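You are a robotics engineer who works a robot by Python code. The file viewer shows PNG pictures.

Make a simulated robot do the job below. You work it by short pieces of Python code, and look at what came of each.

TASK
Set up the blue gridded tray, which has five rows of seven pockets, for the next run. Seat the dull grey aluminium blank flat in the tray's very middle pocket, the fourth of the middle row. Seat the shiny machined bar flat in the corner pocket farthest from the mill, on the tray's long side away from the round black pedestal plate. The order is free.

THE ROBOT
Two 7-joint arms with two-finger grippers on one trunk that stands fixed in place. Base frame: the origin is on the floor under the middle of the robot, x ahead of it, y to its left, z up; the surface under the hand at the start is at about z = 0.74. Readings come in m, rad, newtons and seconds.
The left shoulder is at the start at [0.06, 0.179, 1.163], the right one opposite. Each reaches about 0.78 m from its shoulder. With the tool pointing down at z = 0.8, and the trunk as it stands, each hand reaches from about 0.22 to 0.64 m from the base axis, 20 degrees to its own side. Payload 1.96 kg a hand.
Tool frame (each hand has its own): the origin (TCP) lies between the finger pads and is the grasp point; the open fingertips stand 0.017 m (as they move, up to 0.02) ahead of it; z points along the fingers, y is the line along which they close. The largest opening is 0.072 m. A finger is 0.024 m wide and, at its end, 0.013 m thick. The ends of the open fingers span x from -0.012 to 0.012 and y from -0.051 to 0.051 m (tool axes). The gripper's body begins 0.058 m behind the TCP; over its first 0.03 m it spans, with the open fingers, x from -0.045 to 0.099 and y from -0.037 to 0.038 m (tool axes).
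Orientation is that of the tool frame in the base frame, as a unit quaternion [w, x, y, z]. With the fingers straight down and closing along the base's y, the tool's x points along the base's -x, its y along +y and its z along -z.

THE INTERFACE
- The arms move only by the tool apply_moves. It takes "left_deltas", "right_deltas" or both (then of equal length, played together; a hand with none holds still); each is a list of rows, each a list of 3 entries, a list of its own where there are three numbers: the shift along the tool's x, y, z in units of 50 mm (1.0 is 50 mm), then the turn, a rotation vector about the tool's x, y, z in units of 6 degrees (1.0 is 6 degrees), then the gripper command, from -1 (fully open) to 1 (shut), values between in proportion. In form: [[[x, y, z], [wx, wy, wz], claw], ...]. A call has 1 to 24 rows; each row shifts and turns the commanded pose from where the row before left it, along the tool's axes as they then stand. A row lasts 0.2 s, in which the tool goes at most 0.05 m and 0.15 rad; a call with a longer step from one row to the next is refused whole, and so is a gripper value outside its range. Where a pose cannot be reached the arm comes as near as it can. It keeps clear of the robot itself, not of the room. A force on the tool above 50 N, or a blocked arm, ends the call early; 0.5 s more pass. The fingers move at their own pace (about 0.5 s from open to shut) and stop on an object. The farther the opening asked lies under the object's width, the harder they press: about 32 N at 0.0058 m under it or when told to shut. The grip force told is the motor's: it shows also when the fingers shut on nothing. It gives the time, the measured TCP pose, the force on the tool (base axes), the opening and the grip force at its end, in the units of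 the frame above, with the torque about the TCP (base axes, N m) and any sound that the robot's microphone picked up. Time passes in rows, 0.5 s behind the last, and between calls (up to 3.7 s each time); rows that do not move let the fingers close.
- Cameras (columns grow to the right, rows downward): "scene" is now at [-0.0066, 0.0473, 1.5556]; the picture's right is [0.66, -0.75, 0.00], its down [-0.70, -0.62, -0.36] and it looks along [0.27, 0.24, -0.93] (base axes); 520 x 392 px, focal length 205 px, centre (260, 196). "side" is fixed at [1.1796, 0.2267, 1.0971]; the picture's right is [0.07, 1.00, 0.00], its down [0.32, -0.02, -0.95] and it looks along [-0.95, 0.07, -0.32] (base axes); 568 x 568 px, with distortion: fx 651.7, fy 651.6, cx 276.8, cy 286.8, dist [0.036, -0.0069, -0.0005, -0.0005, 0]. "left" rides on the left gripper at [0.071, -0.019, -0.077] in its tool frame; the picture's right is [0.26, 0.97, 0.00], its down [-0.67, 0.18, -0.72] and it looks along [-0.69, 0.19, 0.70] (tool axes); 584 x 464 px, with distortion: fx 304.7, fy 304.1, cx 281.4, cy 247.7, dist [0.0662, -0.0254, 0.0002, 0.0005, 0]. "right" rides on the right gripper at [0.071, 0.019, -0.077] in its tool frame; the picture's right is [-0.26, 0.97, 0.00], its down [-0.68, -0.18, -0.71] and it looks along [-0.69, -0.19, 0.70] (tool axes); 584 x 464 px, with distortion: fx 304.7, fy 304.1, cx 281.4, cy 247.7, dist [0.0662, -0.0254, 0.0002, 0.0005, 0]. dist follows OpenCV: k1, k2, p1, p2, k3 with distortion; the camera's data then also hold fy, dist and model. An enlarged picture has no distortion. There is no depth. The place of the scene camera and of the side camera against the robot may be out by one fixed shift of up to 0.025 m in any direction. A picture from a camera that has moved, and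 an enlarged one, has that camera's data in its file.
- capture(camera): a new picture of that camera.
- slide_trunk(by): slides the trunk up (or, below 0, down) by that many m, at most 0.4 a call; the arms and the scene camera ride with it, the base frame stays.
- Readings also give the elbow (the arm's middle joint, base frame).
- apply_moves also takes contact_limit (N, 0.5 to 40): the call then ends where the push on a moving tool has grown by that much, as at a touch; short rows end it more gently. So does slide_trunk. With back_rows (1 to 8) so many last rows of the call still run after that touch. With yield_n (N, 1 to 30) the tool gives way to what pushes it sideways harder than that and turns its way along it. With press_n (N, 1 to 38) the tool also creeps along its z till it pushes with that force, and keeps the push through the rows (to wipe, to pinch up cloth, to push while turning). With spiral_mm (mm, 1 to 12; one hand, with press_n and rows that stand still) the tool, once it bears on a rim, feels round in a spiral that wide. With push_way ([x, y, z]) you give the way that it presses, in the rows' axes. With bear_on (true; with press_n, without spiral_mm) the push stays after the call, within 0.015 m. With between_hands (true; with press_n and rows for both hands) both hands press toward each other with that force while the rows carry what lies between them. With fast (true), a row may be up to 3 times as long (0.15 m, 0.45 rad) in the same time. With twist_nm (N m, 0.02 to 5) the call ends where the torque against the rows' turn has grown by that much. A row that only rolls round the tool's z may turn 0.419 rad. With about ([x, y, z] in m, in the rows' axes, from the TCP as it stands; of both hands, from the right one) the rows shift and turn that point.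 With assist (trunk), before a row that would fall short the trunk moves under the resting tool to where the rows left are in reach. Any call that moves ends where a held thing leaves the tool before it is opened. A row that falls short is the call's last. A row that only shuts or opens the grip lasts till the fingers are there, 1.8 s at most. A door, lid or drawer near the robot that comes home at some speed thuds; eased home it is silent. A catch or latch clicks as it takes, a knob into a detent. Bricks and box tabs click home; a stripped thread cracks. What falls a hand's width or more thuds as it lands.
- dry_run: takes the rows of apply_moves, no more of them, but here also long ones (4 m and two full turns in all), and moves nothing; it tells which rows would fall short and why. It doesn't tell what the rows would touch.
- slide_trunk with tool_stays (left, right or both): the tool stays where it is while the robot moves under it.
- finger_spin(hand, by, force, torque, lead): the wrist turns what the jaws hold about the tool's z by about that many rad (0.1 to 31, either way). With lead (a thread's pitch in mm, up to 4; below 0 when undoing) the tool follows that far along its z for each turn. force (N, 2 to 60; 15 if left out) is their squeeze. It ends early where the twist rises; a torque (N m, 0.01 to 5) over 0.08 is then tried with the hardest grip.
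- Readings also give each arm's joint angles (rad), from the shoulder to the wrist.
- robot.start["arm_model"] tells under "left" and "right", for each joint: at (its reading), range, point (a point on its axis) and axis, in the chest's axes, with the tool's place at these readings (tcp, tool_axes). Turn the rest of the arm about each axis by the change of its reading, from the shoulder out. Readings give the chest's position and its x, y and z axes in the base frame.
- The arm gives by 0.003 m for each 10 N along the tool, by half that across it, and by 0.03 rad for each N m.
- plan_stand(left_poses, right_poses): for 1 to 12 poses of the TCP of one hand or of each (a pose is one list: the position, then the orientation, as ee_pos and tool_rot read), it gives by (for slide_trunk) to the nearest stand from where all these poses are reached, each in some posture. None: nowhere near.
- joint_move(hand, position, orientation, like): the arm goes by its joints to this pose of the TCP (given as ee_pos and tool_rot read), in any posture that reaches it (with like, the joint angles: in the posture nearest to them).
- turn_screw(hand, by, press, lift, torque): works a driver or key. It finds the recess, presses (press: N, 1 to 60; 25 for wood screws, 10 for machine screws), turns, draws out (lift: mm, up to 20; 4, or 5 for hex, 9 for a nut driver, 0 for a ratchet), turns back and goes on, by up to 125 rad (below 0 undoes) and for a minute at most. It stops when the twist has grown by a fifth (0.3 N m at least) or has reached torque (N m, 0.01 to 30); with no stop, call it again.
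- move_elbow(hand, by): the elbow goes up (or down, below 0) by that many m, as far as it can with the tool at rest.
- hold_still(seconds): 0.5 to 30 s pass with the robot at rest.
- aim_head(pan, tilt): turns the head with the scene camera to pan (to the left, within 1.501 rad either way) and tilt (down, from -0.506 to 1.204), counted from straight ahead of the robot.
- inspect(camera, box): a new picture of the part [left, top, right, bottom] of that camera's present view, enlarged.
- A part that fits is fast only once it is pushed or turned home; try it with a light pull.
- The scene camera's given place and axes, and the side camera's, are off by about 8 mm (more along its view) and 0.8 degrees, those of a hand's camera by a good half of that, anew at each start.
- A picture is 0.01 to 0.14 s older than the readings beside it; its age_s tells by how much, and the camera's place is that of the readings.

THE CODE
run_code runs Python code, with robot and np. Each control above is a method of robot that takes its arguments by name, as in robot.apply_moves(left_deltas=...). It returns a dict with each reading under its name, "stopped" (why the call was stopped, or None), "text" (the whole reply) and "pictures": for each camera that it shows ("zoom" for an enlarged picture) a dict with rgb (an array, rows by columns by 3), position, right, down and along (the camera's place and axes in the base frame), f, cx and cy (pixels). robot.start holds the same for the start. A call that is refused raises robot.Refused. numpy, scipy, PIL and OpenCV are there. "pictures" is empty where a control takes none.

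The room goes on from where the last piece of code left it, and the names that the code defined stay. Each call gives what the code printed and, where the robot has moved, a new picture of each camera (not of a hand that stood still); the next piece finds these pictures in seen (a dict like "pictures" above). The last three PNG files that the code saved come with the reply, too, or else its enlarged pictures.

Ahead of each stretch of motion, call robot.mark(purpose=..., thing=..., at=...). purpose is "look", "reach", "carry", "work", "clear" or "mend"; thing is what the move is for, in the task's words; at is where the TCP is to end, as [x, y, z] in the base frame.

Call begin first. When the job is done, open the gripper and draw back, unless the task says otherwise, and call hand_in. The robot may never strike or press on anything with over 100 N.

Request:
begin()

```text
The code runs in /workdir/runs/start0.
time: 0.0
left_ee_pos: [0.273, 0.3864, 0.961]
left_tool_rot: [-0.001, 0.0, 1.0, -0.001]
left_contact_force: [0.0, -0.1, -0.2]
left_moment: [0.03, 0.01, 0.0]
left_opening: 0.0719
left_finger_force: 0.2
left_joint angles: [0.909, 0.316, 0.143, 2.328, -0.093, 0.503, -0.693]
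left_elbow: [0.1351, 0.2719, 1.4076]
right_ee_pos: [0.4006, 0.0468, 1.058]
right_tool_rot: [0.0, 0.0, 1.0, -0.001]
right_contact_force: [0.2, 0.2, -0.4]
right_moment: [-0.02, 0.0, 0.01]
right_opening: 0.0722
right_finger_force: 0.1
right_joint angles: [-0.459, 0.38, 0.148, 1.817, -0.068, 0.949, 0.637]
right_elbow: [0.1745, -0.1139, 1.4021]
trunk travel left (down, up): [-0.708, 0.282]
chest position: [0.0019, 0.001, 1.1629]
chest axes: [[1.0, 0.0002, -0.0012], [-0.0002, 1.0, -0.0012], [0.0012, 0.0012, 1.0]]
head pan, tilt: [0.723, 1.201]
at 0 s; pictures: scene, right, left, side
```

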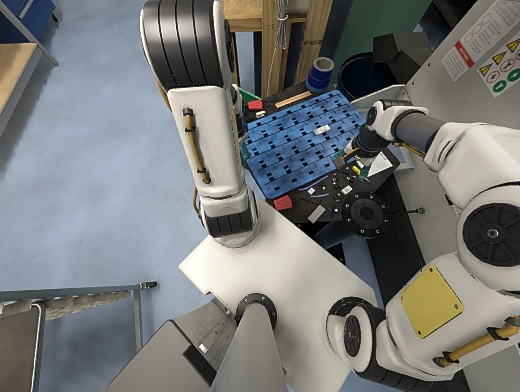

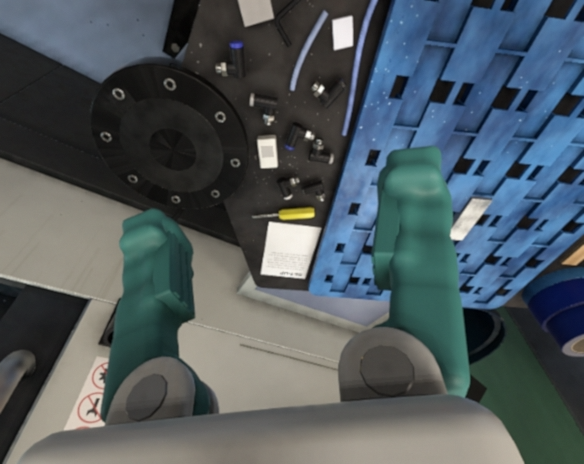

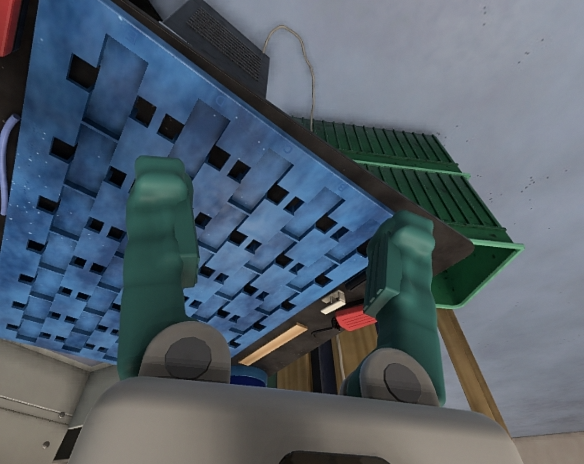

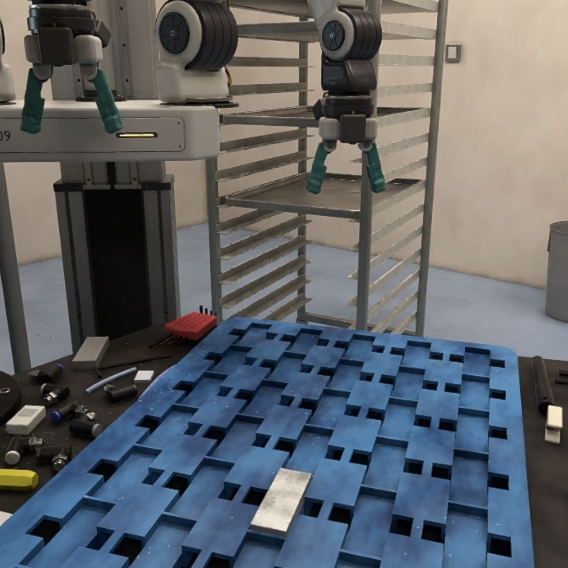

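```python
from PIL import Image
import cv2, os
print(robot.start.keys())
for k,v in robot.start['pictures'].items():
    print(k,{a:b for a,b in v.items() if a!='rgb'}, v['rgb'].shape)
z=robot.inspect(camera='scene',box=[230,70,410,240])
print(z['text'])
Image.fromarray(z['pictures']['zoom']['rgb']).save('a.png')
print({a:b for a,b in z['pictures']['zoom'].items() if a!='rgb'})
z2=robot.inspect(camera='side',box=[0,284,284,568])
Image.fromarray(z2['pictures']['zoom']['rgb']).save('b.png')
z3=robot.inspect(camera='side',box=[284,284,568,568])
Image.fromarray(z3['pictures']['zoom']['rgb']).save('c.png')
```

```text
dict_keys(['stopped', 'text', 'time', 'left_ee_pos', 'left_tool_rot', 'left_contact_force', 'left_moment', 'left_opening', 'left_finger_force', 'left_joint angles', 'left_elbow', 'right_ee_pos', 'right_tool_rot', 'right_contact_force', 'right_moment', 'right_opening', 'right_finger_force', 'right_joint angles', 'right_elbow', 'trunk travel left (down, up)', 'chest position', 'chest axes', 'head pan, tilt', 'pictures', 'arm_model'])
scene {'position': array([-0.0066,  0.0473,  1.5556]), 'right': array([ 6.620e-01, -7.495e-01,  1.000e-04]), 'down': array([-0.699 , -0.6175, -0.3608]), 'along': array([ 0.2704,  0.2388, -0.9327]), 'f': 204.6, 'cx': 260.0, 'cy': 196.0, 'age_s': 0.035} (392, 520, 3)
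right {'position': array([0.3287, 0.0673, 1.1352]), 'right': array([ 0.2615,  0.9652, -0.0012]), 'down': array([ 0.6756, -0.1822,  0.7145]), 'along': array([ 0.6894, -0.1877, -0.6997]), 'f': 304.7, 'cx': 281.4, 'cy': 247.7, 'fy': 304.1, 'dist': array([ 0.0662, -0.0254,  0.0002,  0.0005,  0.    ]), 'model': 'radial', 'age_s': 0.035} (464, 584, 3)
left {'position': array([0.2027, 0.3679, 1.0391]), 'right': array([-0.2616,  0.9652, -0.0012]), 'down': array([0.6751, 0.1839, 0.7145]), 'along': array([ 0.6898,  0.1861, -0.6997]), 'f': 304.7, 'cx': 281.4, 'cy': 247.7, 'fy': 304.1, 'dist': array([ 0.0662, -0.0254,  0.0002,  0.0005,  0.    ]), 'model': 'radial', 'age_s': 0.024} (464, 584, 3)
side {'position': array([1.1796, 0.2267, 1.0971]), 'right': array([0.0743, 0.9972, 0.    ]), 'down': array([ 0.3158, -0.0235, -0.9485]), 'along': array([-0.9459,  0.0704, -0.3167]), 'f': 651.7, 'cx': 276.8, 'cy': 286.8, 'fy': 651.6, 'dist': array([ 0.036 , -0.0069, -0.0005, -0.0005,  0.    ]), 'model': 'radial', 'age_s': 0.042} (568, 568, 3)
2.31 times; it has an f, cx and cy of its own
{'position': array([-0.0066,  0.0473,  1.5556]), 'right': array([ 6.620e-01, -7.495e-01,  1.000e-04]), 'down': array([-0.699 , -0.6175, -0.3608]), 'along': array([ 0.2704,  0.2388, -0.9327]), 'f': 471.9, 'cx': 121.6, 'cy': 290.5, 'age_s': 0.035}
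at 0 s; pictures: a.png, b.png, c.png
```

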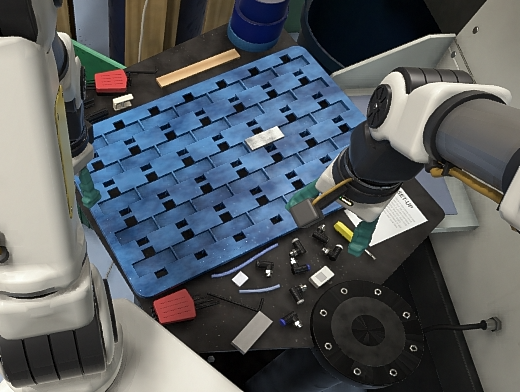

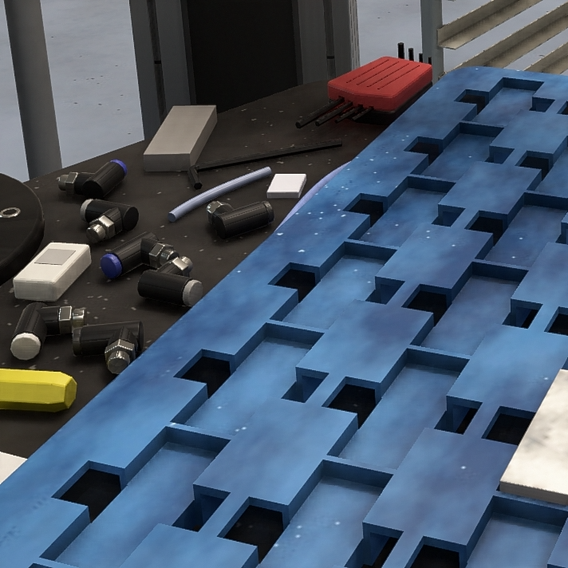

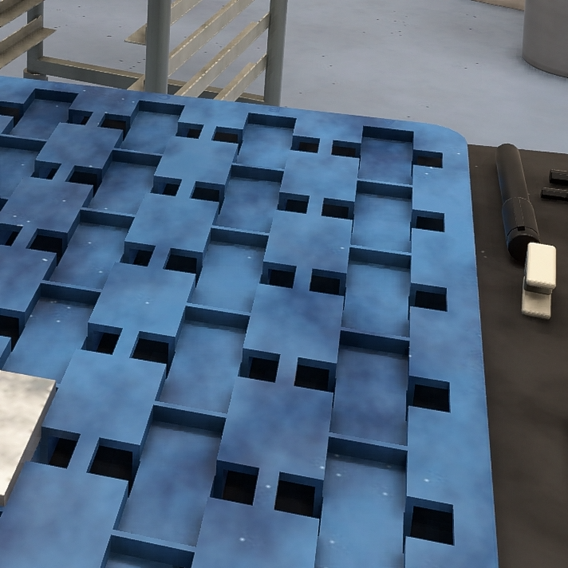

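```python
from scipy.spatial.transform import Rotation as Rot
def proj(c,P):
    P=np.asarray(P,float); d=P-c['position']
    x=d@c['right']; y=d@c['down']; z=d@c['along']
    x=x/z;y=y/z
    if 'dist' in c and c['dist'] is not None:
        k1,k2,p1,p2,k3=c['dist']; r2=x*x+y*y
        s=1+k1*r2+k2*r2**2+k3*r2**3
        x,y=x*s+2*p1*x*y+p2*(r2+2*x*x), y*s+p1*(r2+2*y*y)+2*p2*x*y
    u=c['f']*x+c['cx']; v=c.get('fy',c['f'])*y+c['cy']
    u=np.where(z>0,u,-1e4)
    return np.stack([u,v],-1)
def ray(c,uv):
    u,v=uv
    x=(u-c['cx'])/c['f']; y=(v-c['cy'])/c.get('fy',c['f'])
    if 'dist' in c and c['dist'] is not None:
        p=cv2.undistortPoints(np.array([[[x,y]]],float),np.eye(3),np.array(c['dist'],float)); x,y=p[0,0]
    d=c['right']*x+c['down']*y+c['along']; return d/np.linalg.norm(d)
def hit(c,uv,z):
    d=ray(c,uv); return c['position']+d*(z-c['position'][2])/d[2]
def ortho(c,z,xr,yr,s):
    # image: up = +x, left = +y
    xs=np.arange(xr[1],xr[0],-s); ys=np.arange(yr[1],yr[0],-s)
    X,Y=np.meshgrid(xs,ys,indexing='ij')
    uv=proj(c,np.stack([X,Y,np.full_like(X,z)],-1)).astype(np.float32)
    return cv2.remap(c['rgb'],uv[...,0],uv[...,1],cv2.INTER_CUBIC)
def grid(im,xr,yr,s,step=0.05):
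    im=im.copy()
    for x in np.arange(np.ceil(xr[0]/step)*step,xr[1],step):
        r=int(round((xr[1]-x)/s)); cv2.line(im,(0,r),(12,r),(255,255,0),1); cv2.putText(im,'%.2f'%x,(14,r+4),0,0.4,(255,255,0),1)
    for y in np.arange(np.ceil(yr[0]/step)*step,yr[1],step):
        q=int(round((yr[1]-y)/s)); cv2.line(im,(q,0),(q,12),(255,255,0),1); cv2.putText(im,'%.2f'%y,(q-14,24),0,0.4,(255,255,0),1)
    return im
S0=robot.start['pictures']
def mosaic(cam,boxes,z,xr,yr,s):
    out=None; pics=[]
    for b in boxes:
        p=robot.inspect(camera=cam,box=b)['pictures']['zoom']; pics.append(p)
    return pics
def ortho_multi(pics,z,xr,yr,s):
    out=None
    for p in pics:
        o=ortho(p,z,xr,yr,s)
        m=ortho({**p,'rgb':np.full_like(p['rgb'],255)},z,xr,yr,s)[...,0]==255
        m=cv2.erode(m.astype(np.uint8),np.ones((3,3),np.uint8))>0
        if out is None: out=o
        else: out[m]=o[m]
    return out
sc=mosaic('scene',[[230+i*70,75+j*52,230+i*70+87,75+j*52+65] for i in range(3) for j in range(3)],0,0,0,0)
xr=(0.15,0.85);yr=(-0.2,0.6)
o=ortho_multi(sc,0.76,xr,yr,0.0008)
Image.fromarray(grid(o,xr,yr,0.0008)).save('a.png')
o=ortho(S0['side'],0.76,xr,yr,0.0008)
Image.fromarray(grid(o,xr,yr,0.0008)).save('b.png')
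o=ortho(S0['left'],0.76,xr,yr,0.0008)
Image.fromarray(grid(o,xr,yr,0.0008)).save('c.png')
```

```text
at 0 s; pictures: a.png, b.png, c.png
```

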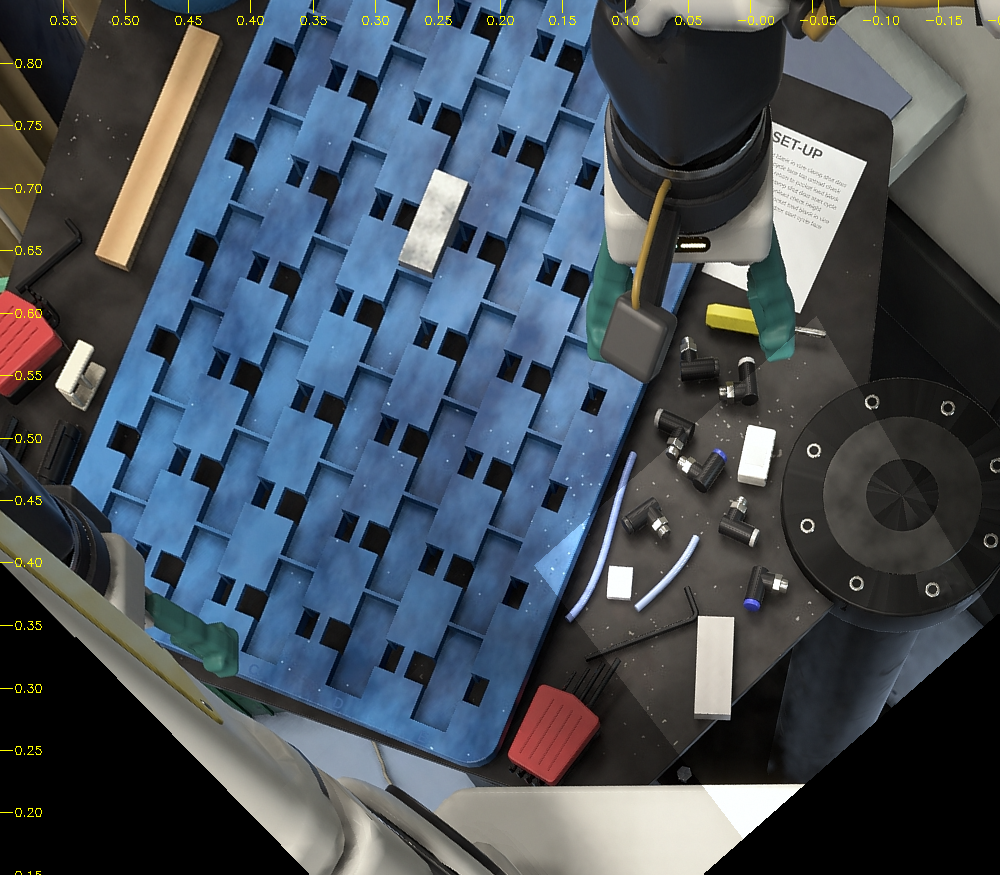

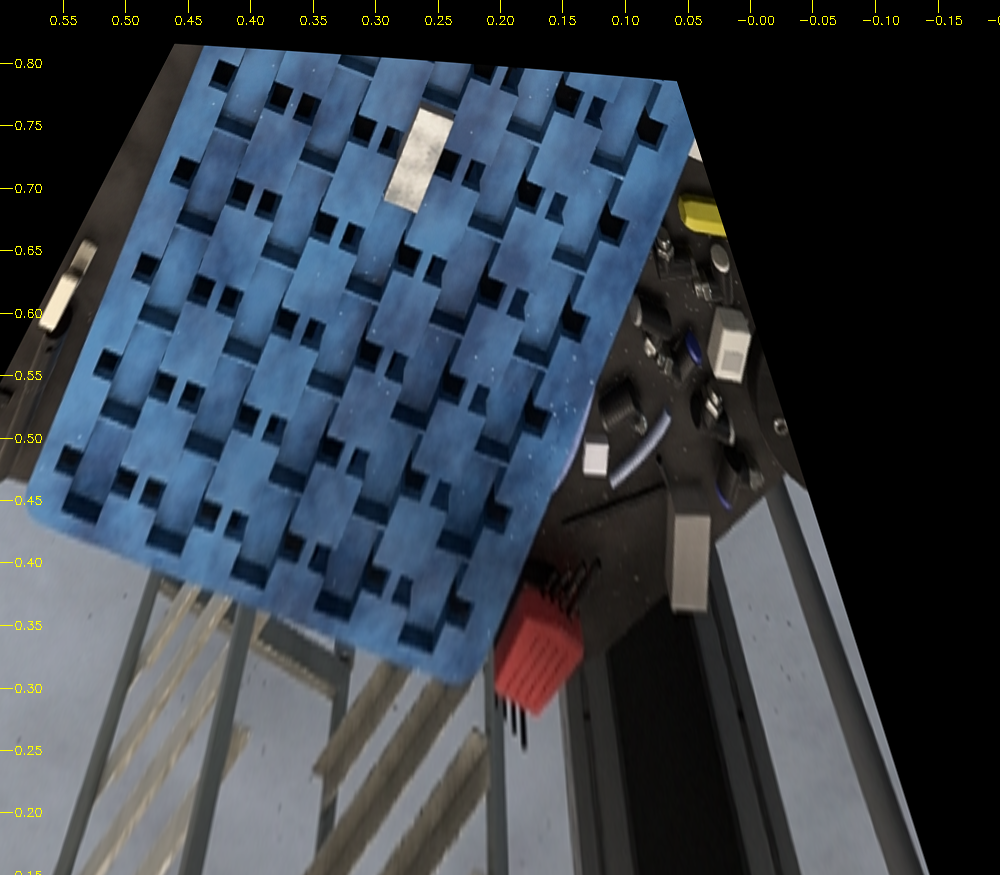

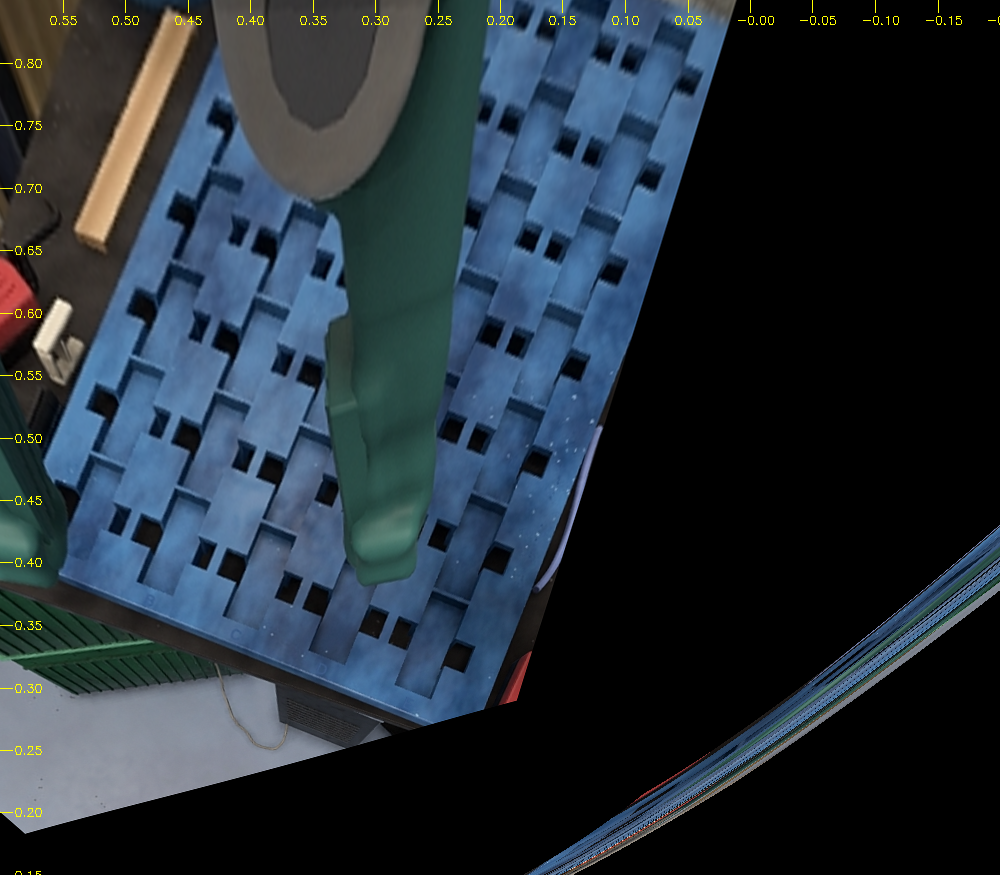

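```python
def Z(cam,box,name=None):
    p=robot.inspect(camera=cam,box=box)['pictures']['zoom']
    if name: Image.fromarray(p['rgb']).save(name)
    return p
p1=Z('scene',[300,0,520,166],'a.png')
p2=Z('side',[230,450,330,550],'b.png')
p3=Z('side',[50,310,145,405],'c.png')
print(robot.start['arm_model'])
```

```text
{'left': {'at': [0.90914, 0.31608, 0.14259, 2.32792, -0.09198, 0.50196, -0.69272], 'range': [[-2.25147, 2.25147], [-0.31416, 2.70526], [-2.56563, 2.56563], [0.03491, 2.56563], [-2.86234, 2.86234], [-2.00713, 0.95993], [-3.00197, 3.00197]], 'point': [[0.0587, 0.1773, -0.0993], [0.0586, 0.1772, 0.0007], [0.074, 0.1969, 0.0777], [0.1337, 0.2657, 0.2468], [0.1921, 0.3183, 0.1757], [0.2711, 0.384, -0.0107], [0.2712, 0.3841, -0.0807]], 'axis': [[-0.0012, -0.0012, 1.0], [-0.789, 0.6144, -0.0002], [-0.1898, -0.2441, -0.951], [-0.698, 0.7147, -0.0442], [-0.3714, -0.3086, 0.8757], [-0.6388, 0.7694, 0.0002], [-0.0014, -0.0015, 1.0]], 'slides': [False, False, False, False, False, False, False], 'tcp': [0.2714, 0.3843, -0.1987], 'tool_axes': [[-1.0, -0.0002, -0.0014], [-0.0002, 1.0, 0.0015], [0.0014, 0.0015, -1.0]]}, 'right': {'at': [-0.45972, 0.38013, 0.14783, 1.81602, -0.06789, 0.94998, 0.63617], 'range': [[-2.25147, 2.25147], [-0.31416, 2.70526], [-2.56563, 2.56563], [0.03491, 2.56563], [-2.86234, 2.86234], [-2.00713, 0.95993], [-3.00197, 3.00197]], 'point': [[0.0587, -0.1798, -0.0998], [0.0586, -0.1799, 0.0002], [0.0854, -0.1667, 0.0755], [0.1743, -0.1172, 0.2384], [0.2574, -0.0586, 0.2084], [0.3968, 0.0444, 0.0849], [0.3969, 0.0445, 0.0149]], 'axis': [[0.0012, 0.0012, -1.0], [-0.4436, 0.8962, 0.0005], [0.3315, 0.1635, 0.9292], [-0.5614, 0.8257, 0.055], [0.6551, 0.484, -0.5802], [-0.5944, 0.8041, -0.0003], [0.0017, 0.0008, -1.0]], 'slides': [False, False, False, False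, False, False, False], 'tcp': [0.3971, 0.0446, -0.1031], 'tool_axes': [[-1.0, -0.0003, -0.0017], [-0.0003, 1.0, 0.0008], [0.0017, 0.0008, -1.0]]}}
at 0 s; pictures: a.png, b.png, c.png
```

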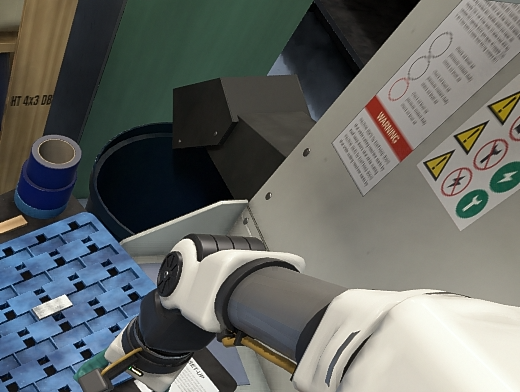

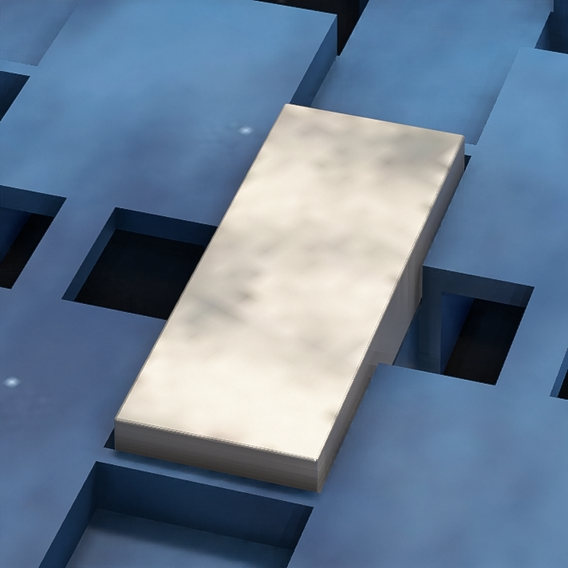

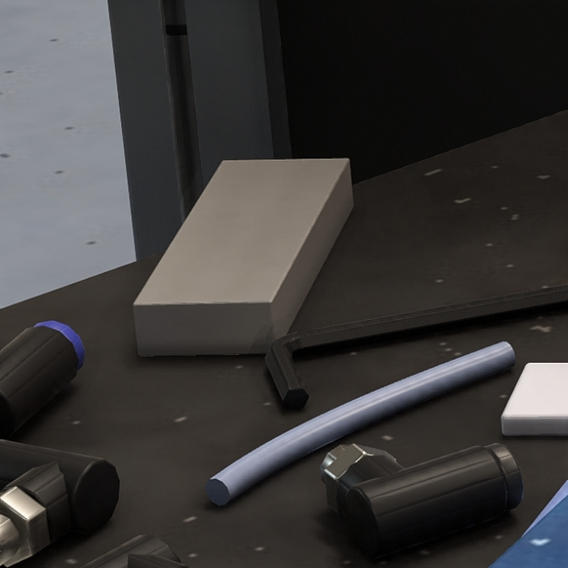

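```python
p4=Z('right',[0,200,330,464],'a.png')
p5=Z('right',[190,0,390,160],'b.png')
p6=Z('right',[380,130,584,330],'c.png')
```

```text
at 0 s; pictures: a.png, b.png, c.png
```

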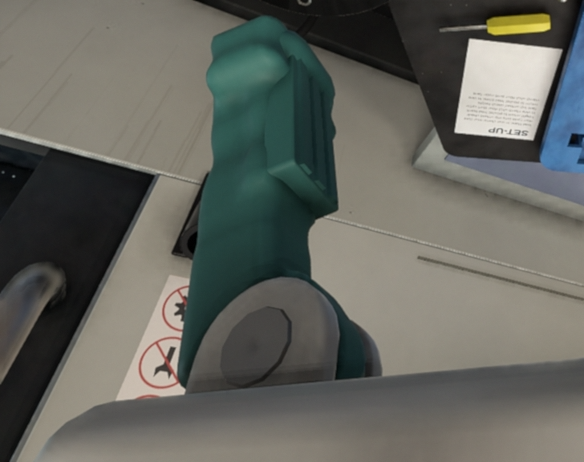

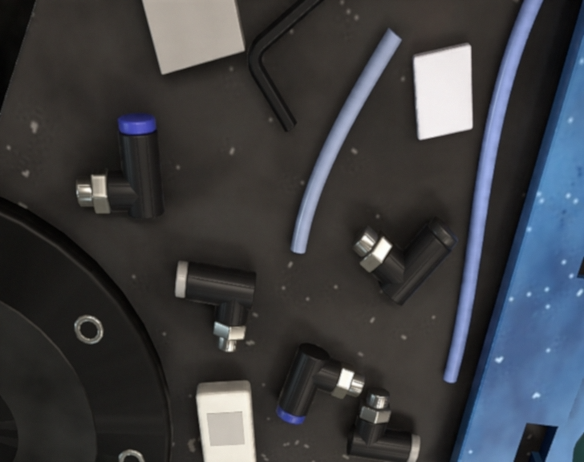

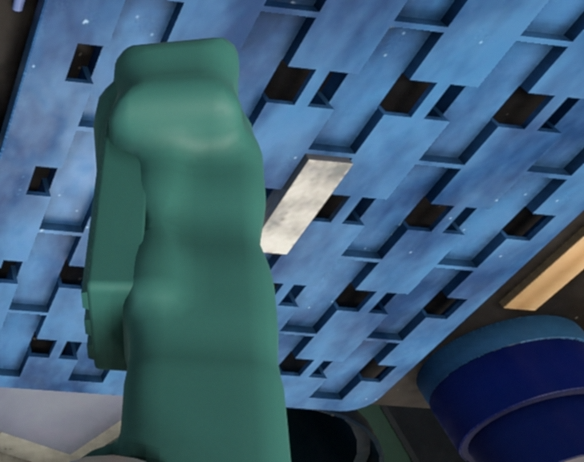

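```python
def tiles(cam,x0,y0,x1,y1,w,h,ov=6):
    out=[]
    xs=list(np.linspace(x0,x1-w,int(np.ceil((x1-x0-w)/(w-ov)))+1).round().astype(int))
    ys=list(np.linspace(y0,y1-h,int(np.ceil((y1-y0-h)/(h-ov)))+1).round().astype(int))
    for x in xs:
        for y in ys:
            out.append(robot.inspect(camera=cam,box=[int(x),int(y),int(x+w),int(y+h)])['pictures']['zoom'])
    return out
T_side=tiles('side',0,300,568,568,142,142)
T_left=tiles('left',0,0,438,380,146,116)
T_right=tiles('right',190,0,584,330,146,116)
T_scene=sc
print(len(T_side),len(T_left),len(T_right))
print({a:b for a,b in T_left[0].items() if a!='rgb'})
xr=(0.24,0.62);yr=(0.15,0.6);s=0.0004
Image.fromarray(grid(ortho_multi(T_left,0.76,xr,yr,s),xr,yr,s)).save('a.png')
Image.fromarray(grid(ortho_multi(T_scene,0.76,xr,yr,s),xr,yr,s)).save('b.png')
xr=(0.44,0.82);yr=(0.08,0.53)
Image.fromarray(grid(ortho_multi(T_side,0.76,xr,yr,s),xr,yr,s)).save('c.png')
```

```text
10 16 9
{'position': array([0.2027, 0.3679, 1.0391]), 'right': array([-0.2616,  0.9652, -0.0012]), 'down': array([0.6751, 0.1839, 0.7145]), 'along': array([ 0.6898,  0.1861, -0.6997]), 'f': 1249.8, 'cx': 1115.8, 'cy': 983.1, 'age_s': 0.024}
at 0 s; pictures: a.png, b.png, c.png
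```

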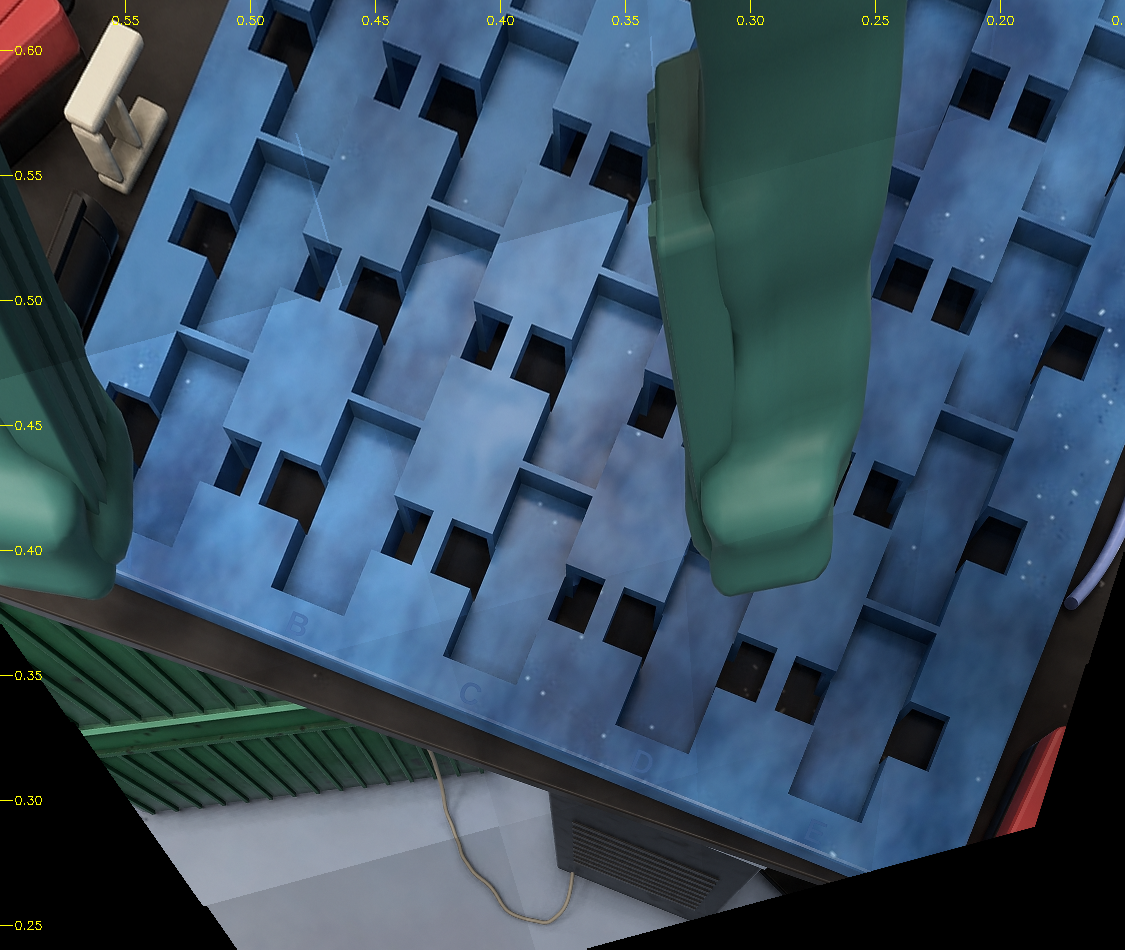

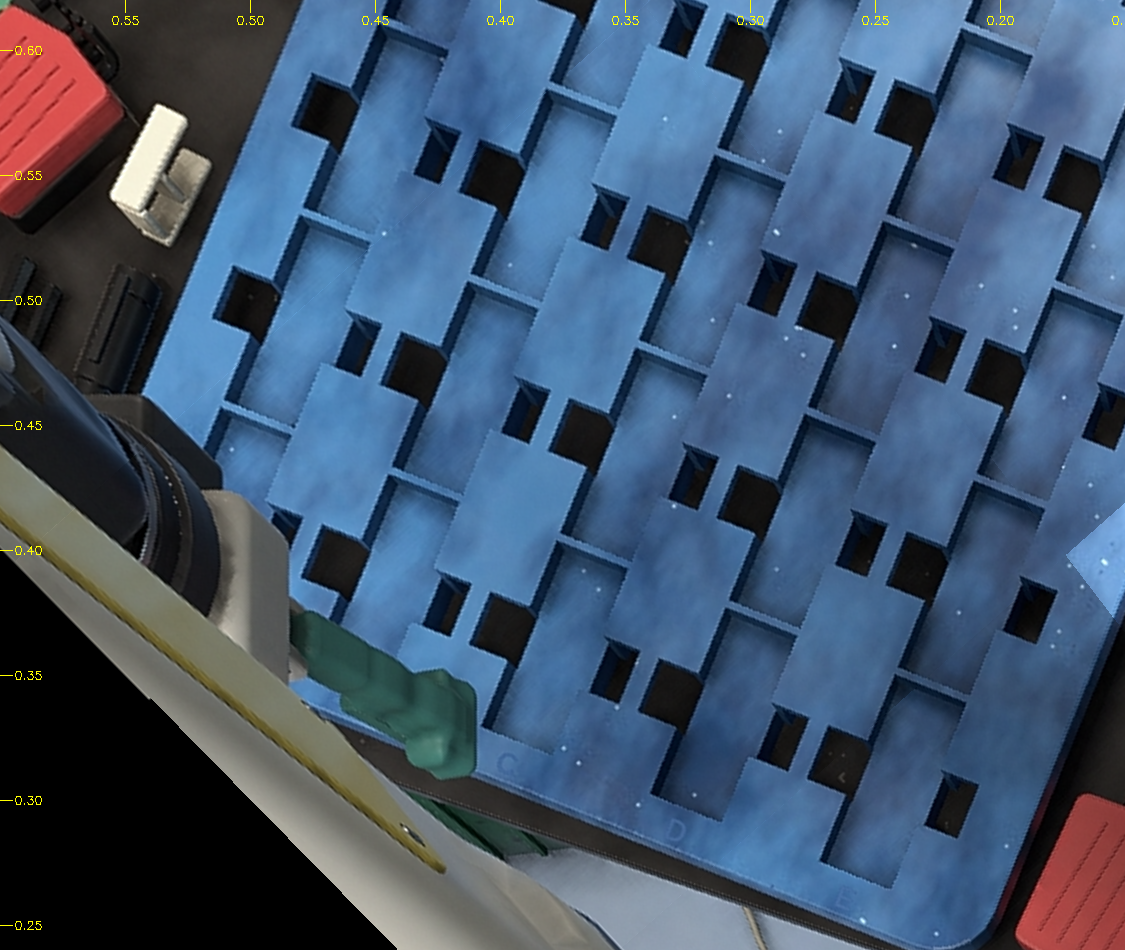

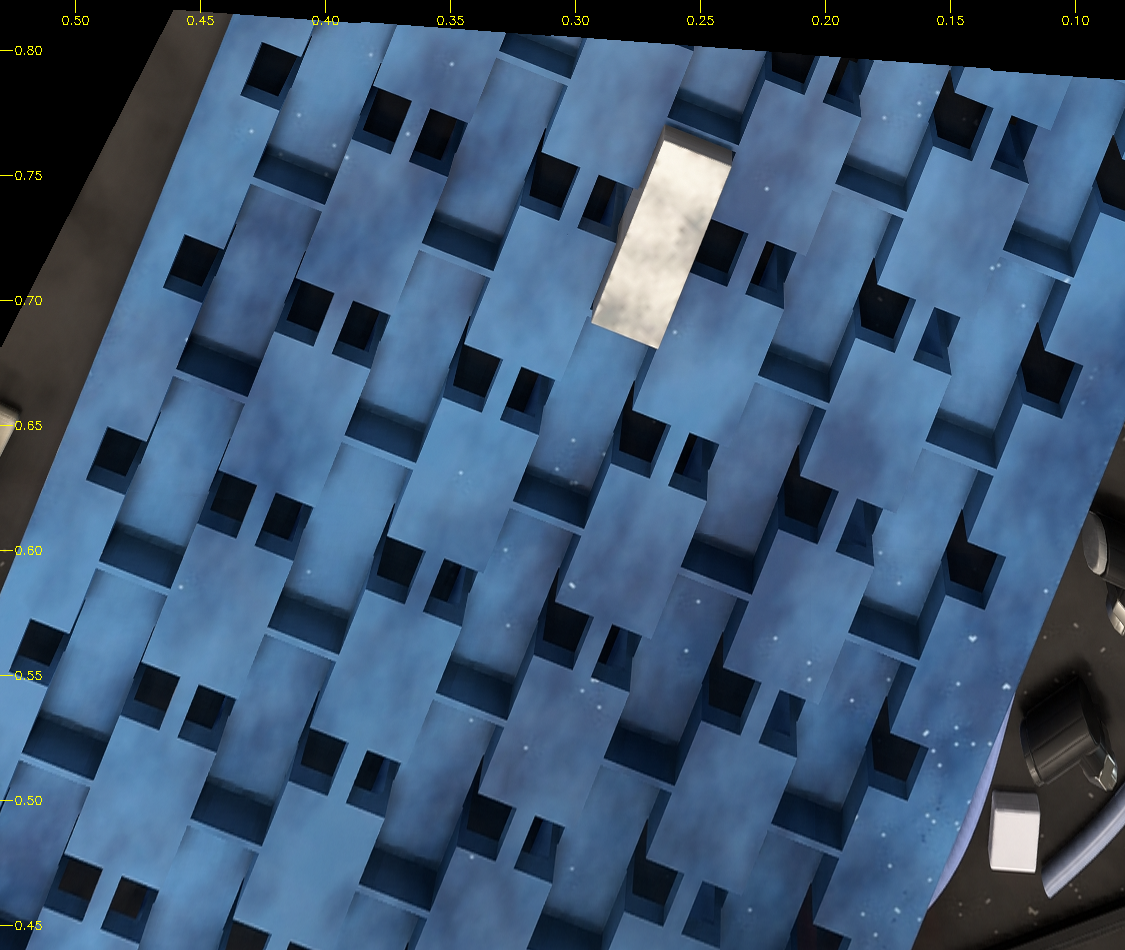

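```python
from scipy.optimize import least_squares
ROW={'A':2,'B':1,'C':0,'D':-1,'E':-2}
def o2w(px,xr,yr,s,z): return np.array([xr[1]-px[1]*s, yr[1]-px[0]*s, z])
# tray params: x,y,z,yaw,pu,pv,L,W,n,nd
def tp(T,name,kind,su,sv,dz=0):
    x,y,z,a,pu,pv,L,W,n,nd=T
    u=(int(name[1])-4)*pu; v=ROW[name[0]]*pv
    if kind=='p': u+=su*L/2; v+=sv*W/2
    elif kind=='n': u+=su*n/2; v+=sv*(W/2+nd)
    return np.array([x+u*np.cos(a)-v*np.sin(a), y+u*np.sin(a)+v*np.cos(a), z+dz])
picks={'left':[('E1','p',-1,1,789,793),('E1','p',-1,-1,861,822),('E1','p',1,1,863,603),('E1','p',1,-1,935,632),('E1','n',1,-1,949,717),('E1','n',-1,-1,929,771),('E1','n',1,1,796,656),('E1','n',-1,1,776,710),
('D1','p',-1,1,616,724),('D1','p',-1,-1,689,753),('C1','p',-1,1,444,656),('C1','p',1,1,520,467),('C1','p',1,-1,592,495),('B1','p',-1,1,272,587),('B1','p',-1,-1,344,615),('B1','p',1,1,349,398),('B1','p',1,-1,420,427),
('A1','p',1,1,178,331),('A1','p',1,-1,249,359),('A2','n',1,1,188,188),('A2','n',-1,1,167,242),('A2','p',1,1,257,138),('A2','p',1,-1,328,166),('B2','p',1,1,427,206),('C2','p',1,1,597,273),('E2','p',1,1,941,409),('E2','p',1,-1,1014,438),('E3','p',1,1,1018,216),('E3','p',1,-1,1090,245),('E2','n',1,-1,1027,522),('E2','n',-1,-1,1006,575),('E3','n',1,-1,1105,326),('E3','n',-1,-1,1083,380)],
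'scene':[('E1','p',-1,1,820,860),('E1','p',-1,-1,891,888),('E1','p',1,1,896,675),('E1','p',1,-1,966,702),('D1','p',-1,1,651,793),('D1','p',-1,-1,722,821),('D1','p',1,1,726,607),('C1','p',-1,1,482,726),('C1','p',1,1,557,540),('A2','n',1,1,233,265),('A2','n',-1,1,213,318),('A3','n',1,1,313,72),('A3','n',-1,1,292,125),('A2','p',1,1,301,215),('A1','p',1,1,221,406),('E2','p',1,1,975,481),('E3','p',1,1,1054,288),('D4','p',1,1,961,30),('C3','p',1,1,715,155)],
'side':[('A5','n',1,1,262,42),('A5','n',-1,1,241,96),('A4','n',1,1,185,235),('A4','n',-1,1,163,287),('A3','n',1,1,107,427),('A3','n',-1,1,86,479),('A2','n',1,1,30,619),('A2','n',-1,1,9,671),('E5','n',1,-1,1082,365),('E5','n',-1,-1,1062,417),('E4','n',1,-1,1005,557),('E4','n',-1,-1,984,609),('E3','n',1,-1,927,748),('E3','n',-1,-1,907,800),('C4','n',1,1,521,367),('C4','n',-1,1,500,420),('C4','p',-1,1,513,502),('C4','p',-1,-1,584,530)]}
rng={'left':((0.24,0.62),(0.15,0.6)),'scene':((0.24,0.62),(0.15,0.6)),'side':((0.44,0.82),(0.08,0.53))}
def nodist(c): return {k:v for k,v in c.items() if k not in('dist','fy')}
def adj(c,e):
    # e: shift(3) and rotvec(3) in camera axes
    M=np.stack([c['right'],c['down'],c['along']],1)
    M2=M@Rot.from_rotvec(e[3:]).as_matrix()
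    d=dict(c); d['position']=c['position']+M@e[:3]; d['right'],d['down'],d['along']=M2.T
    return d
obs=[]
for cam,l in picks.items():
    for (nm,k,su,sv,a,b) in l:
        P=o2w((a,b),*rng[cam],0.0004,0.76)
        obs.append((cam,nm,k,su,sv,proj(nodist(S0[cam]),P)))
cams=['left','scene','side']
def res(p):
    T=p[:10]; r=[]
    C={c:adj(nodist(S0[c]),p[10+6*i:16+6*i]) for i,c in enumerate(cams)}
    for cam,nm,k,su,sv,uv in obs:
        r+=list((proj(C[cam],tp(T,nm,k,su,sv))-uv)/{'left':0.3,'scene':0.1,'side':0.3}[cam])
    for i,c in enumerate(cams):
        e=p[10+6*i:16+6*i]
        r+=list(e[:3]/(0.003 if c=='left' else 0.015))+list(e[3:]/(0.005 if c=='left' else 0.009))
    return np.array(r)
p0=np.r_[0.6,0.3,0.75,-0.38,0.083,0.074,0.08,0.031,0.023,0.017,np.zeros(18)]
f=least_squares(res,p0,x_scale=0.01)
np.set_printoptions(precision=4,suppress=True,linewidth=150)
print(f.x[:10]); print(f.x[10:].reshape(3,6)); print(np.abs(f.fun).max(), f.fun.std())
print(np.sqrt(np.diag(np.linalg.inv(f.jac.T@f.jac)))[:10])
T=f.x[:10]; E={c:f.x[10+6*i:16+6*i] for i,c in enumerate(cams)}
```

```text
[ 0.631   0.2966  0.759  -0.3814  0.0854  0.0746  0.0823  0.0313  0.0234  0.0176]
[[ 0.     -0.0008  0.0001 -0.0084 -0.004  -0.0022]
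 [ 0.0078 -0.0129 -0.0037  0.015   0.0034 -0.002 ]
 [ 0.0015 -0.0091 -0.0011  0.0022 -0.0036  0.005 ]]
1.7921816881774553 0.6495213747297804
[0.0059 0.0034 0.0049 0.0038 0.0011 0.001  0.0011 0.0004 0.0003 0.0002]
at 0 s; pictures: none, as the robot has not moved
```

```python
from scipy.ndimage import map_coordinates, gaussian_filter
def tw(T,u,v,dz=0):
    x,y,z,a=T[:4]
    u=np.asarray(u,float);v=np.asarray(v,float)
    return np.stack([x+u*np.cos(a)-v*np.sin(a), y+u*np.sin(a)+v*np.cos(a), z+dz+0*u],-1)
# an edge sample: u = cu . [pu,pv,L,W,n,nd], v likewise; tangent axis, inward normal
def edge_samples(skip=()):
    out=[]
    for rn,j in ROW.items():
        for i in range(-3,4):
            if rn+str(i+4) in skip: continue
            b_u=np.array([i,0,0,0,0,0.]); b_v=np.array([0,j,0,0,0,0.])
            Lh=np.array([0,0,.5,0,0,0]);Wh=np.array([0,0,0,.5,0,0]);nh=np.array([0,0,0,0,.5,0]);nd=np.array([0,0,0,0,0,1.])
            for s in(-1,1):
                for t in(-.5,.5): out.append((b_u+s*Lh,b_v+t*Wh,(-s,0)))
                for s2 in(-1,1):
                    for t in(.3,.7): out.append((b_u+s2*(nh*(1-t)+Lh*t),b_v+s*Wh,(0,-s)))
                    out.append((b_u+s2*nh,b_v+s*(Wh+.6*nd),(-s2,0)))
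                for t in(-.4,.4): out.append((b_u+t*nh,b_v+s*(Wh+nd),(0,-s)))
    return np.array([o[0] for o in out]),np.array([o[1] for o in out]),np.array([o[2] for o in out],float)
def measure_edges(pics,e,T,rng_mm=1.5,skip=('C5',),minc=0.18):
    CU,CV,N=edge_samples(skip); g=T[4:10]
    u=CU@g; v=CV@g; Tn=np.stack([-N[:,1],N[:,0]],1)
    offs=np.linspace(-rng_mm-0.6,rng_mm+0.6,int((2*rng_mm+1.2)/0.1)+1)*1e-3; ts=np.linspace(-0.003,0.003,9)
    U=u[:,None,None]+N[:,0,None,None]*offs[None,:,None]+Tn[:,0,None,None]*ts[None,None,:]
    V=v[:,None,None]+N[:,1,None,None]*offs[None,:,None]+Tn[:,1,None,None]*ts[None,None,:]
    P=tw(T,U,V); done=np.zeros(len(u),bool); out=[]
    for p in pics:
        c=adj(p,e); uv=proj(c,P); h,w=p['rgb'].shape[:2]
        ok=((uv[...,0]>2)&(uv[...,0]<w-3)&(uv[...,1]>2)&(uv[...,1]<h-3)).all((1,2))&~done
        if not ok.any(): continue
        im=p['rgb'].astype(float)
        idx=np.where(ok)[0]
        pr=np.stack([map_coordinates(im[...,k],[uv[idx,...,1],uv[idx,...,0]],order=1).mean(2) for k in range(3)],-1)
        for q,i in enumerate(idx):
            b=gaussian_filter(pr[q,:,2],2.0,mode='nearest'); gr=-np.gradient(b)
            k=np.argmax(gr[4:-4])+4
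            if k<=4 or k>=len(gr)-5: continue
            top=pr[q,max(k-7,0)]; ins=pr[q,min(k+7,len(gr)-1)]
            if not(top[2]>top[0]*1.3 and top[2]>top[1]*1.12 and top[2]>70): continue
            if (top[2]-ins[2])/top[2]<minc: continue
            if ins[1]>ins[2]*1.02 and ins[1]>35: continue
            dk=0.5*(gr[k-1]-gr[k+1])/(gr[k-1]-2*gr[k]+gr[k+1])
            o=offs[k]+dk*(offs[1]-offs[0])
            Pm=tw(T,u[i]+N[i,0]*o,v[i]+N[i,1]*o); d=Pm-c['position']
            out.append((CU[i],CV[i],N[i],np.array([d@c['right'],d@c['down'],d@c['along']])/np.linalg.norm(d))); done[i]=True
    return [np.array([o[k] for o in out]) for k in range(4)]
def edge_res(m,c,T):
    CU,CV,N,D=m; g=T[4:10]
    M=np.stack([c['right'],c['down'],c['along']],1); d=D@M.T
    P=c['position']+d*((T[2]-c['position'][2])/d[:,2])[:,None]
    a=T[3]; dx=P[:,0]-T[0]; dy=P[:,1]-T[1]
    u=dx*np.cos(a)+dy*np.sin(a); v=-dx*np.sin(a)+dy*np.cos(a)
    return (u-CU@g)*N[:,0]+(v-CV@g)*N[:,1]
def tortho(pics,e,T,ur,vr,s,dz=0,draw=True):
    us=np.arange(ur[1],ur[0],-s); vs=np.arange(vr[1],vr[0],-s)
    U,V=np.meshgrid(us,vs,indexing='ij'); P=tw(T,U,V,dz); out=np.zeros(U.shape+(3,),np.uint8)
    for p in pics:
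        uv=proj(adj(p,e),P).astype(np.float32); h,w=p['rgb'].shape[:2]
        m=(uv[...,0]>0.5)&(uv[...,0]<w-1.5)&(uv[...,1]>0.5)&(uv[...,1]<h-1.5)
        o=cv2.remap(p['rgb'],uv[...,0],uv[...,1],cv2.INTER_CUBIC); out[m]=o[m]
    if draw:
        pu,pv,L,W,n,nd=T[4:10]
        for j in range(-2,3):
            for i in range(-3,4):
                pts=[(L/2,W/2),(n/2,W/2),(n/2,W/2+nd),(-n/2,W/2+nd),(-n/2,W/2),(-L/2,W/2)]; pts+=[(-a,-b) for a,b in pts]
                q=np.array([[(vr[1]-(j*pv+b))/s,(ur[1]-(i*pu+a))/s] for a,b in pts])
                cv2.polylines(out,[(q*16).round().astype(np.int32)],True,(255,255,0),1,cv2.LINE_AA,4)
    return out
E['right']=np.zeros(6)
Image.fromarray(tortho(T_right,E['right'],T,(-0.33,0.33),(-0.22,0.22),0.0006)).save('a.png')
Image.fromarray(tortho(T_scene,E['scene'],T,(-0.33,0.33),(-0.22,0.22),0.0006)).save('b.png')
```

```text
at 0 s; pictures: a.png, b.png
```

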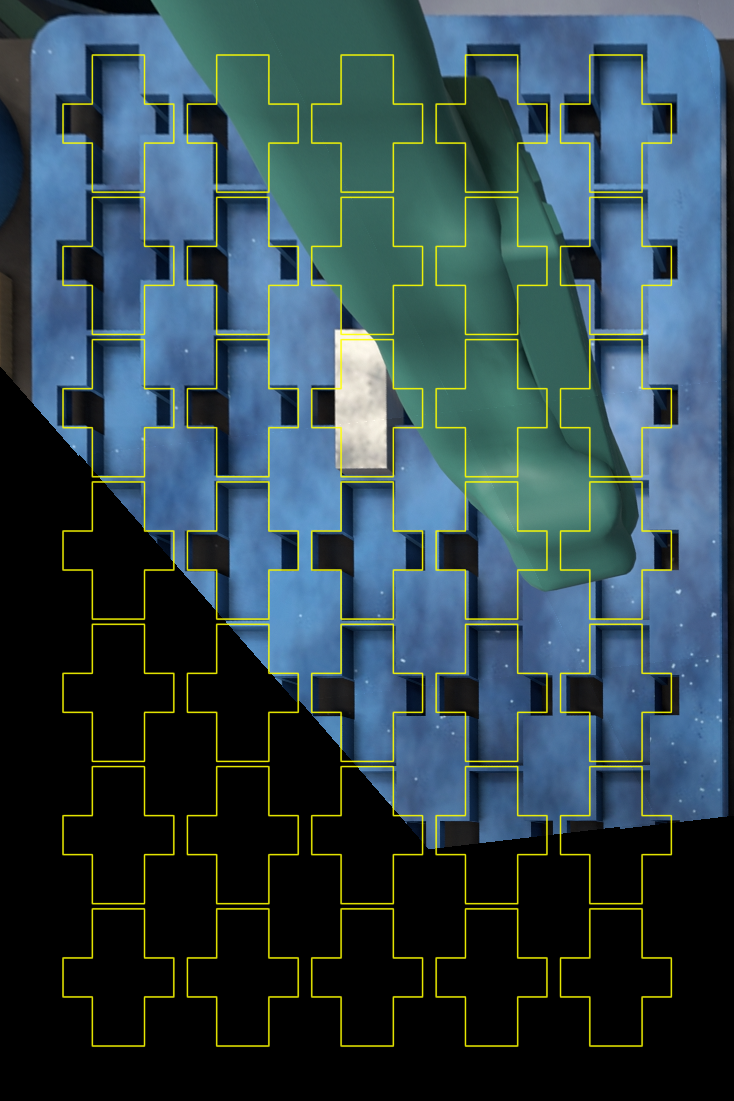

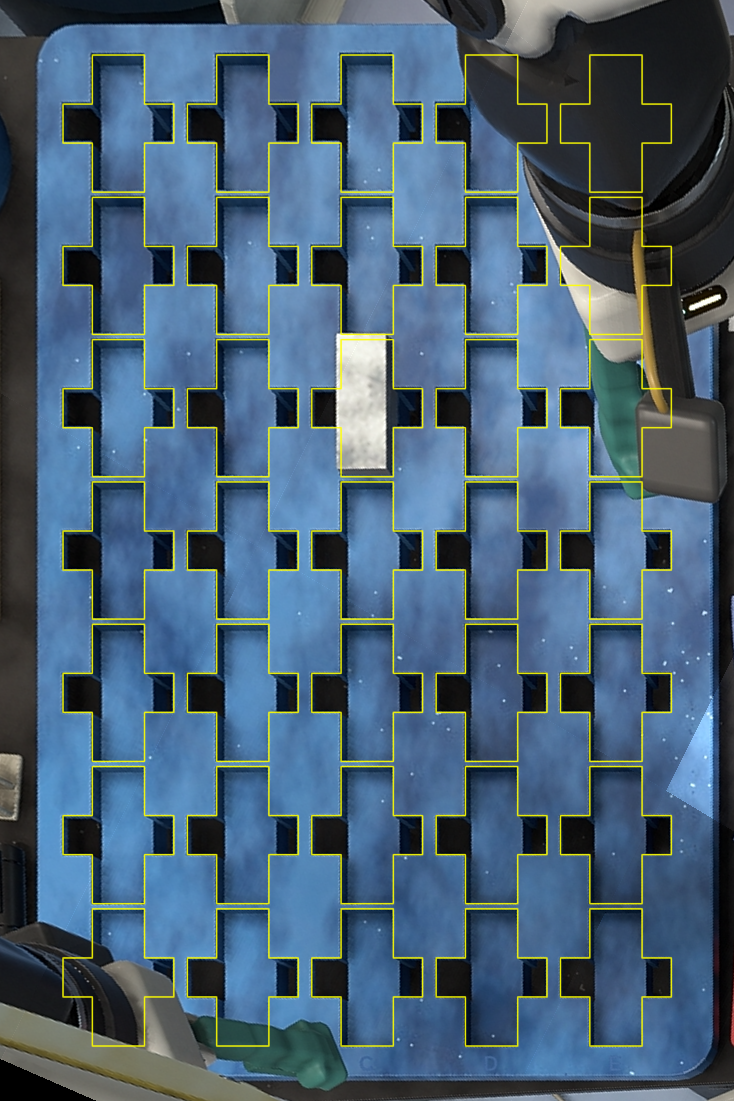

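```python
for (nm,k,su,sv,a,b) in [('A7','p',1,1,85,44),('A7','p',1,-1,139,44),('E7','p',1,1,594,44),('E7','p',1,-1,647,44),('E7','n',1,-1,678,94),('E7','n',-1,-1,678,134),('E4','n',1,-1,679,531),('E4','n',-1,-1,679,571),('E3','n',1,-1,679,675),('E3','n',-1,-1,679,715),('A5','n',1,1,57,385),('A5','n',-1,1,57,425),('B4','n',1,1,185,532),('B4','n',-1,1,185,572)]:
    obs.append(('right',nm,k,su,sv,proj(nodist(S0['right']),tw(T,0.33-b*0.0006,0.22-a*0.0006))))
cams=['left','scene','side','right']
def prior(c,e):
    hand=c in('left','right')
    return list(e[:3]/(0.003 if hand else 0.012))+list(e[3:]/(0.005 if hand else 0.009))
def res(p):
    T=p[:10]; r=[]
    C={c:adj(nodist(S0[c]),p[10+6*i:16+6*i]) for i,c in enumerate(cams)}
    for cam,nm,k,su,sv,uv in obs: r+=list((proj(C[cam],tp(T,nm,k,su,sv))-uv)/{'left':0.3,'scene':0.1,'side':0.3,'right':0.5}[cam])
    for i,c in enumerate(cams): r+=prior(c,p[10+6*i:16+6*i])
    return np.array(r)
f=least_squares(res,np.r_[T,np.concatenate([E[c] for c in cams])],x_scale=0.01); p=f.x
TP={'left':T_left,'scene':T_scene,'side':T_side,'right':T_right}
for it in range(3):
    T=p[:10]; E={c:p[10+6*i:16+6*i] for i,c in enumerate(cams)}
    M0={c:measure_edges(TP[c],E[c],T,1.5 if it==0 else 0.9) for c in cams}
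    def res2(p):
        r=[]
        for i,c in enumerate(cams):
            e=p[10+6*i:16+6*i]
            x=edge_res(M0[c],adj(S0[c],e),p[:10])/0.0002
            r+=list(np.sign(x)*np.sqrt(np.log1p(x*x)))+prior(c,e)
        return np.array(r)
    f=least_squares(res2,p,x_scale=0.01); p=f.x
    print(p[:10],[(len(M0[c][0]),round(1e3*np.median(np.abs(edge_res(M0[c],adj(S0[c],p[10+6*i:16+6*i]),p[:10]))),3)) for i,c in enumerate(cams)])
T=p[:10]; E={c:p[10+6*i:16+6*i] for i,c in enumerate(cams)}
print(p[10:].reshape(-1,6)); print(np.sqrt(np.diag(np.linalg.inv(f.jac.T@f.jac)))[:10])
ims=[tortho(TP[c],E[c],T,(0.02,0.16),(-0.04,0.04),0.0002) for c in('scene','side','right')]
Image.fromarray(np.hstack(ims)).save('a.png')
```

```text
[ 0.6279  0.2934  0.7634 -0.3821  0.0853  0.0744  0.0822  0.0316  0.0236  0.0173] [(392, np.float64(0.045)), (514, np.float64(0.044)), (452, np.float64(0.032)), (270, np.float64(0.04))]
[ 0.6281  0.2934  0.7632 -0.382   0.0854  0.0745  0.0823  0.0316  0.0236  0.0173] [(409, np.float64(0.043)), (513, np.float64(0.042)), (447, np.float64(0.032)), (271, np.float64(0.04))]
[ 0.6282  0.2934  0.7632 -0.382   0.0854  0.0745  0.0823  0.0316  0.0236  0.0173] [(409, np.float64(0.043)), (513, np.float64(0.042)), (447, np.float64(0.032)), (271, np.float64(0.04))]
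[[-0.0026 -0.0018 -0.0045 -0.012  -0.0036 -0.0036]
 [ 0.0085 -0.0102 -0.0062  0.0159  0.0034 -0.0007]
 [-0.0037 -0.0125  0.002   0.0036 -0.0012  0.0039]
 [ 0.0049 -0.0006  0.0037  0.0006 -0.0041  0.0014]]
[0.0036 0.0024 0.0035 0.0029 0.0007 0.0006 0.0007 0.0003 0.0002 0.0001]
at 0 s; pictures: a.png
```

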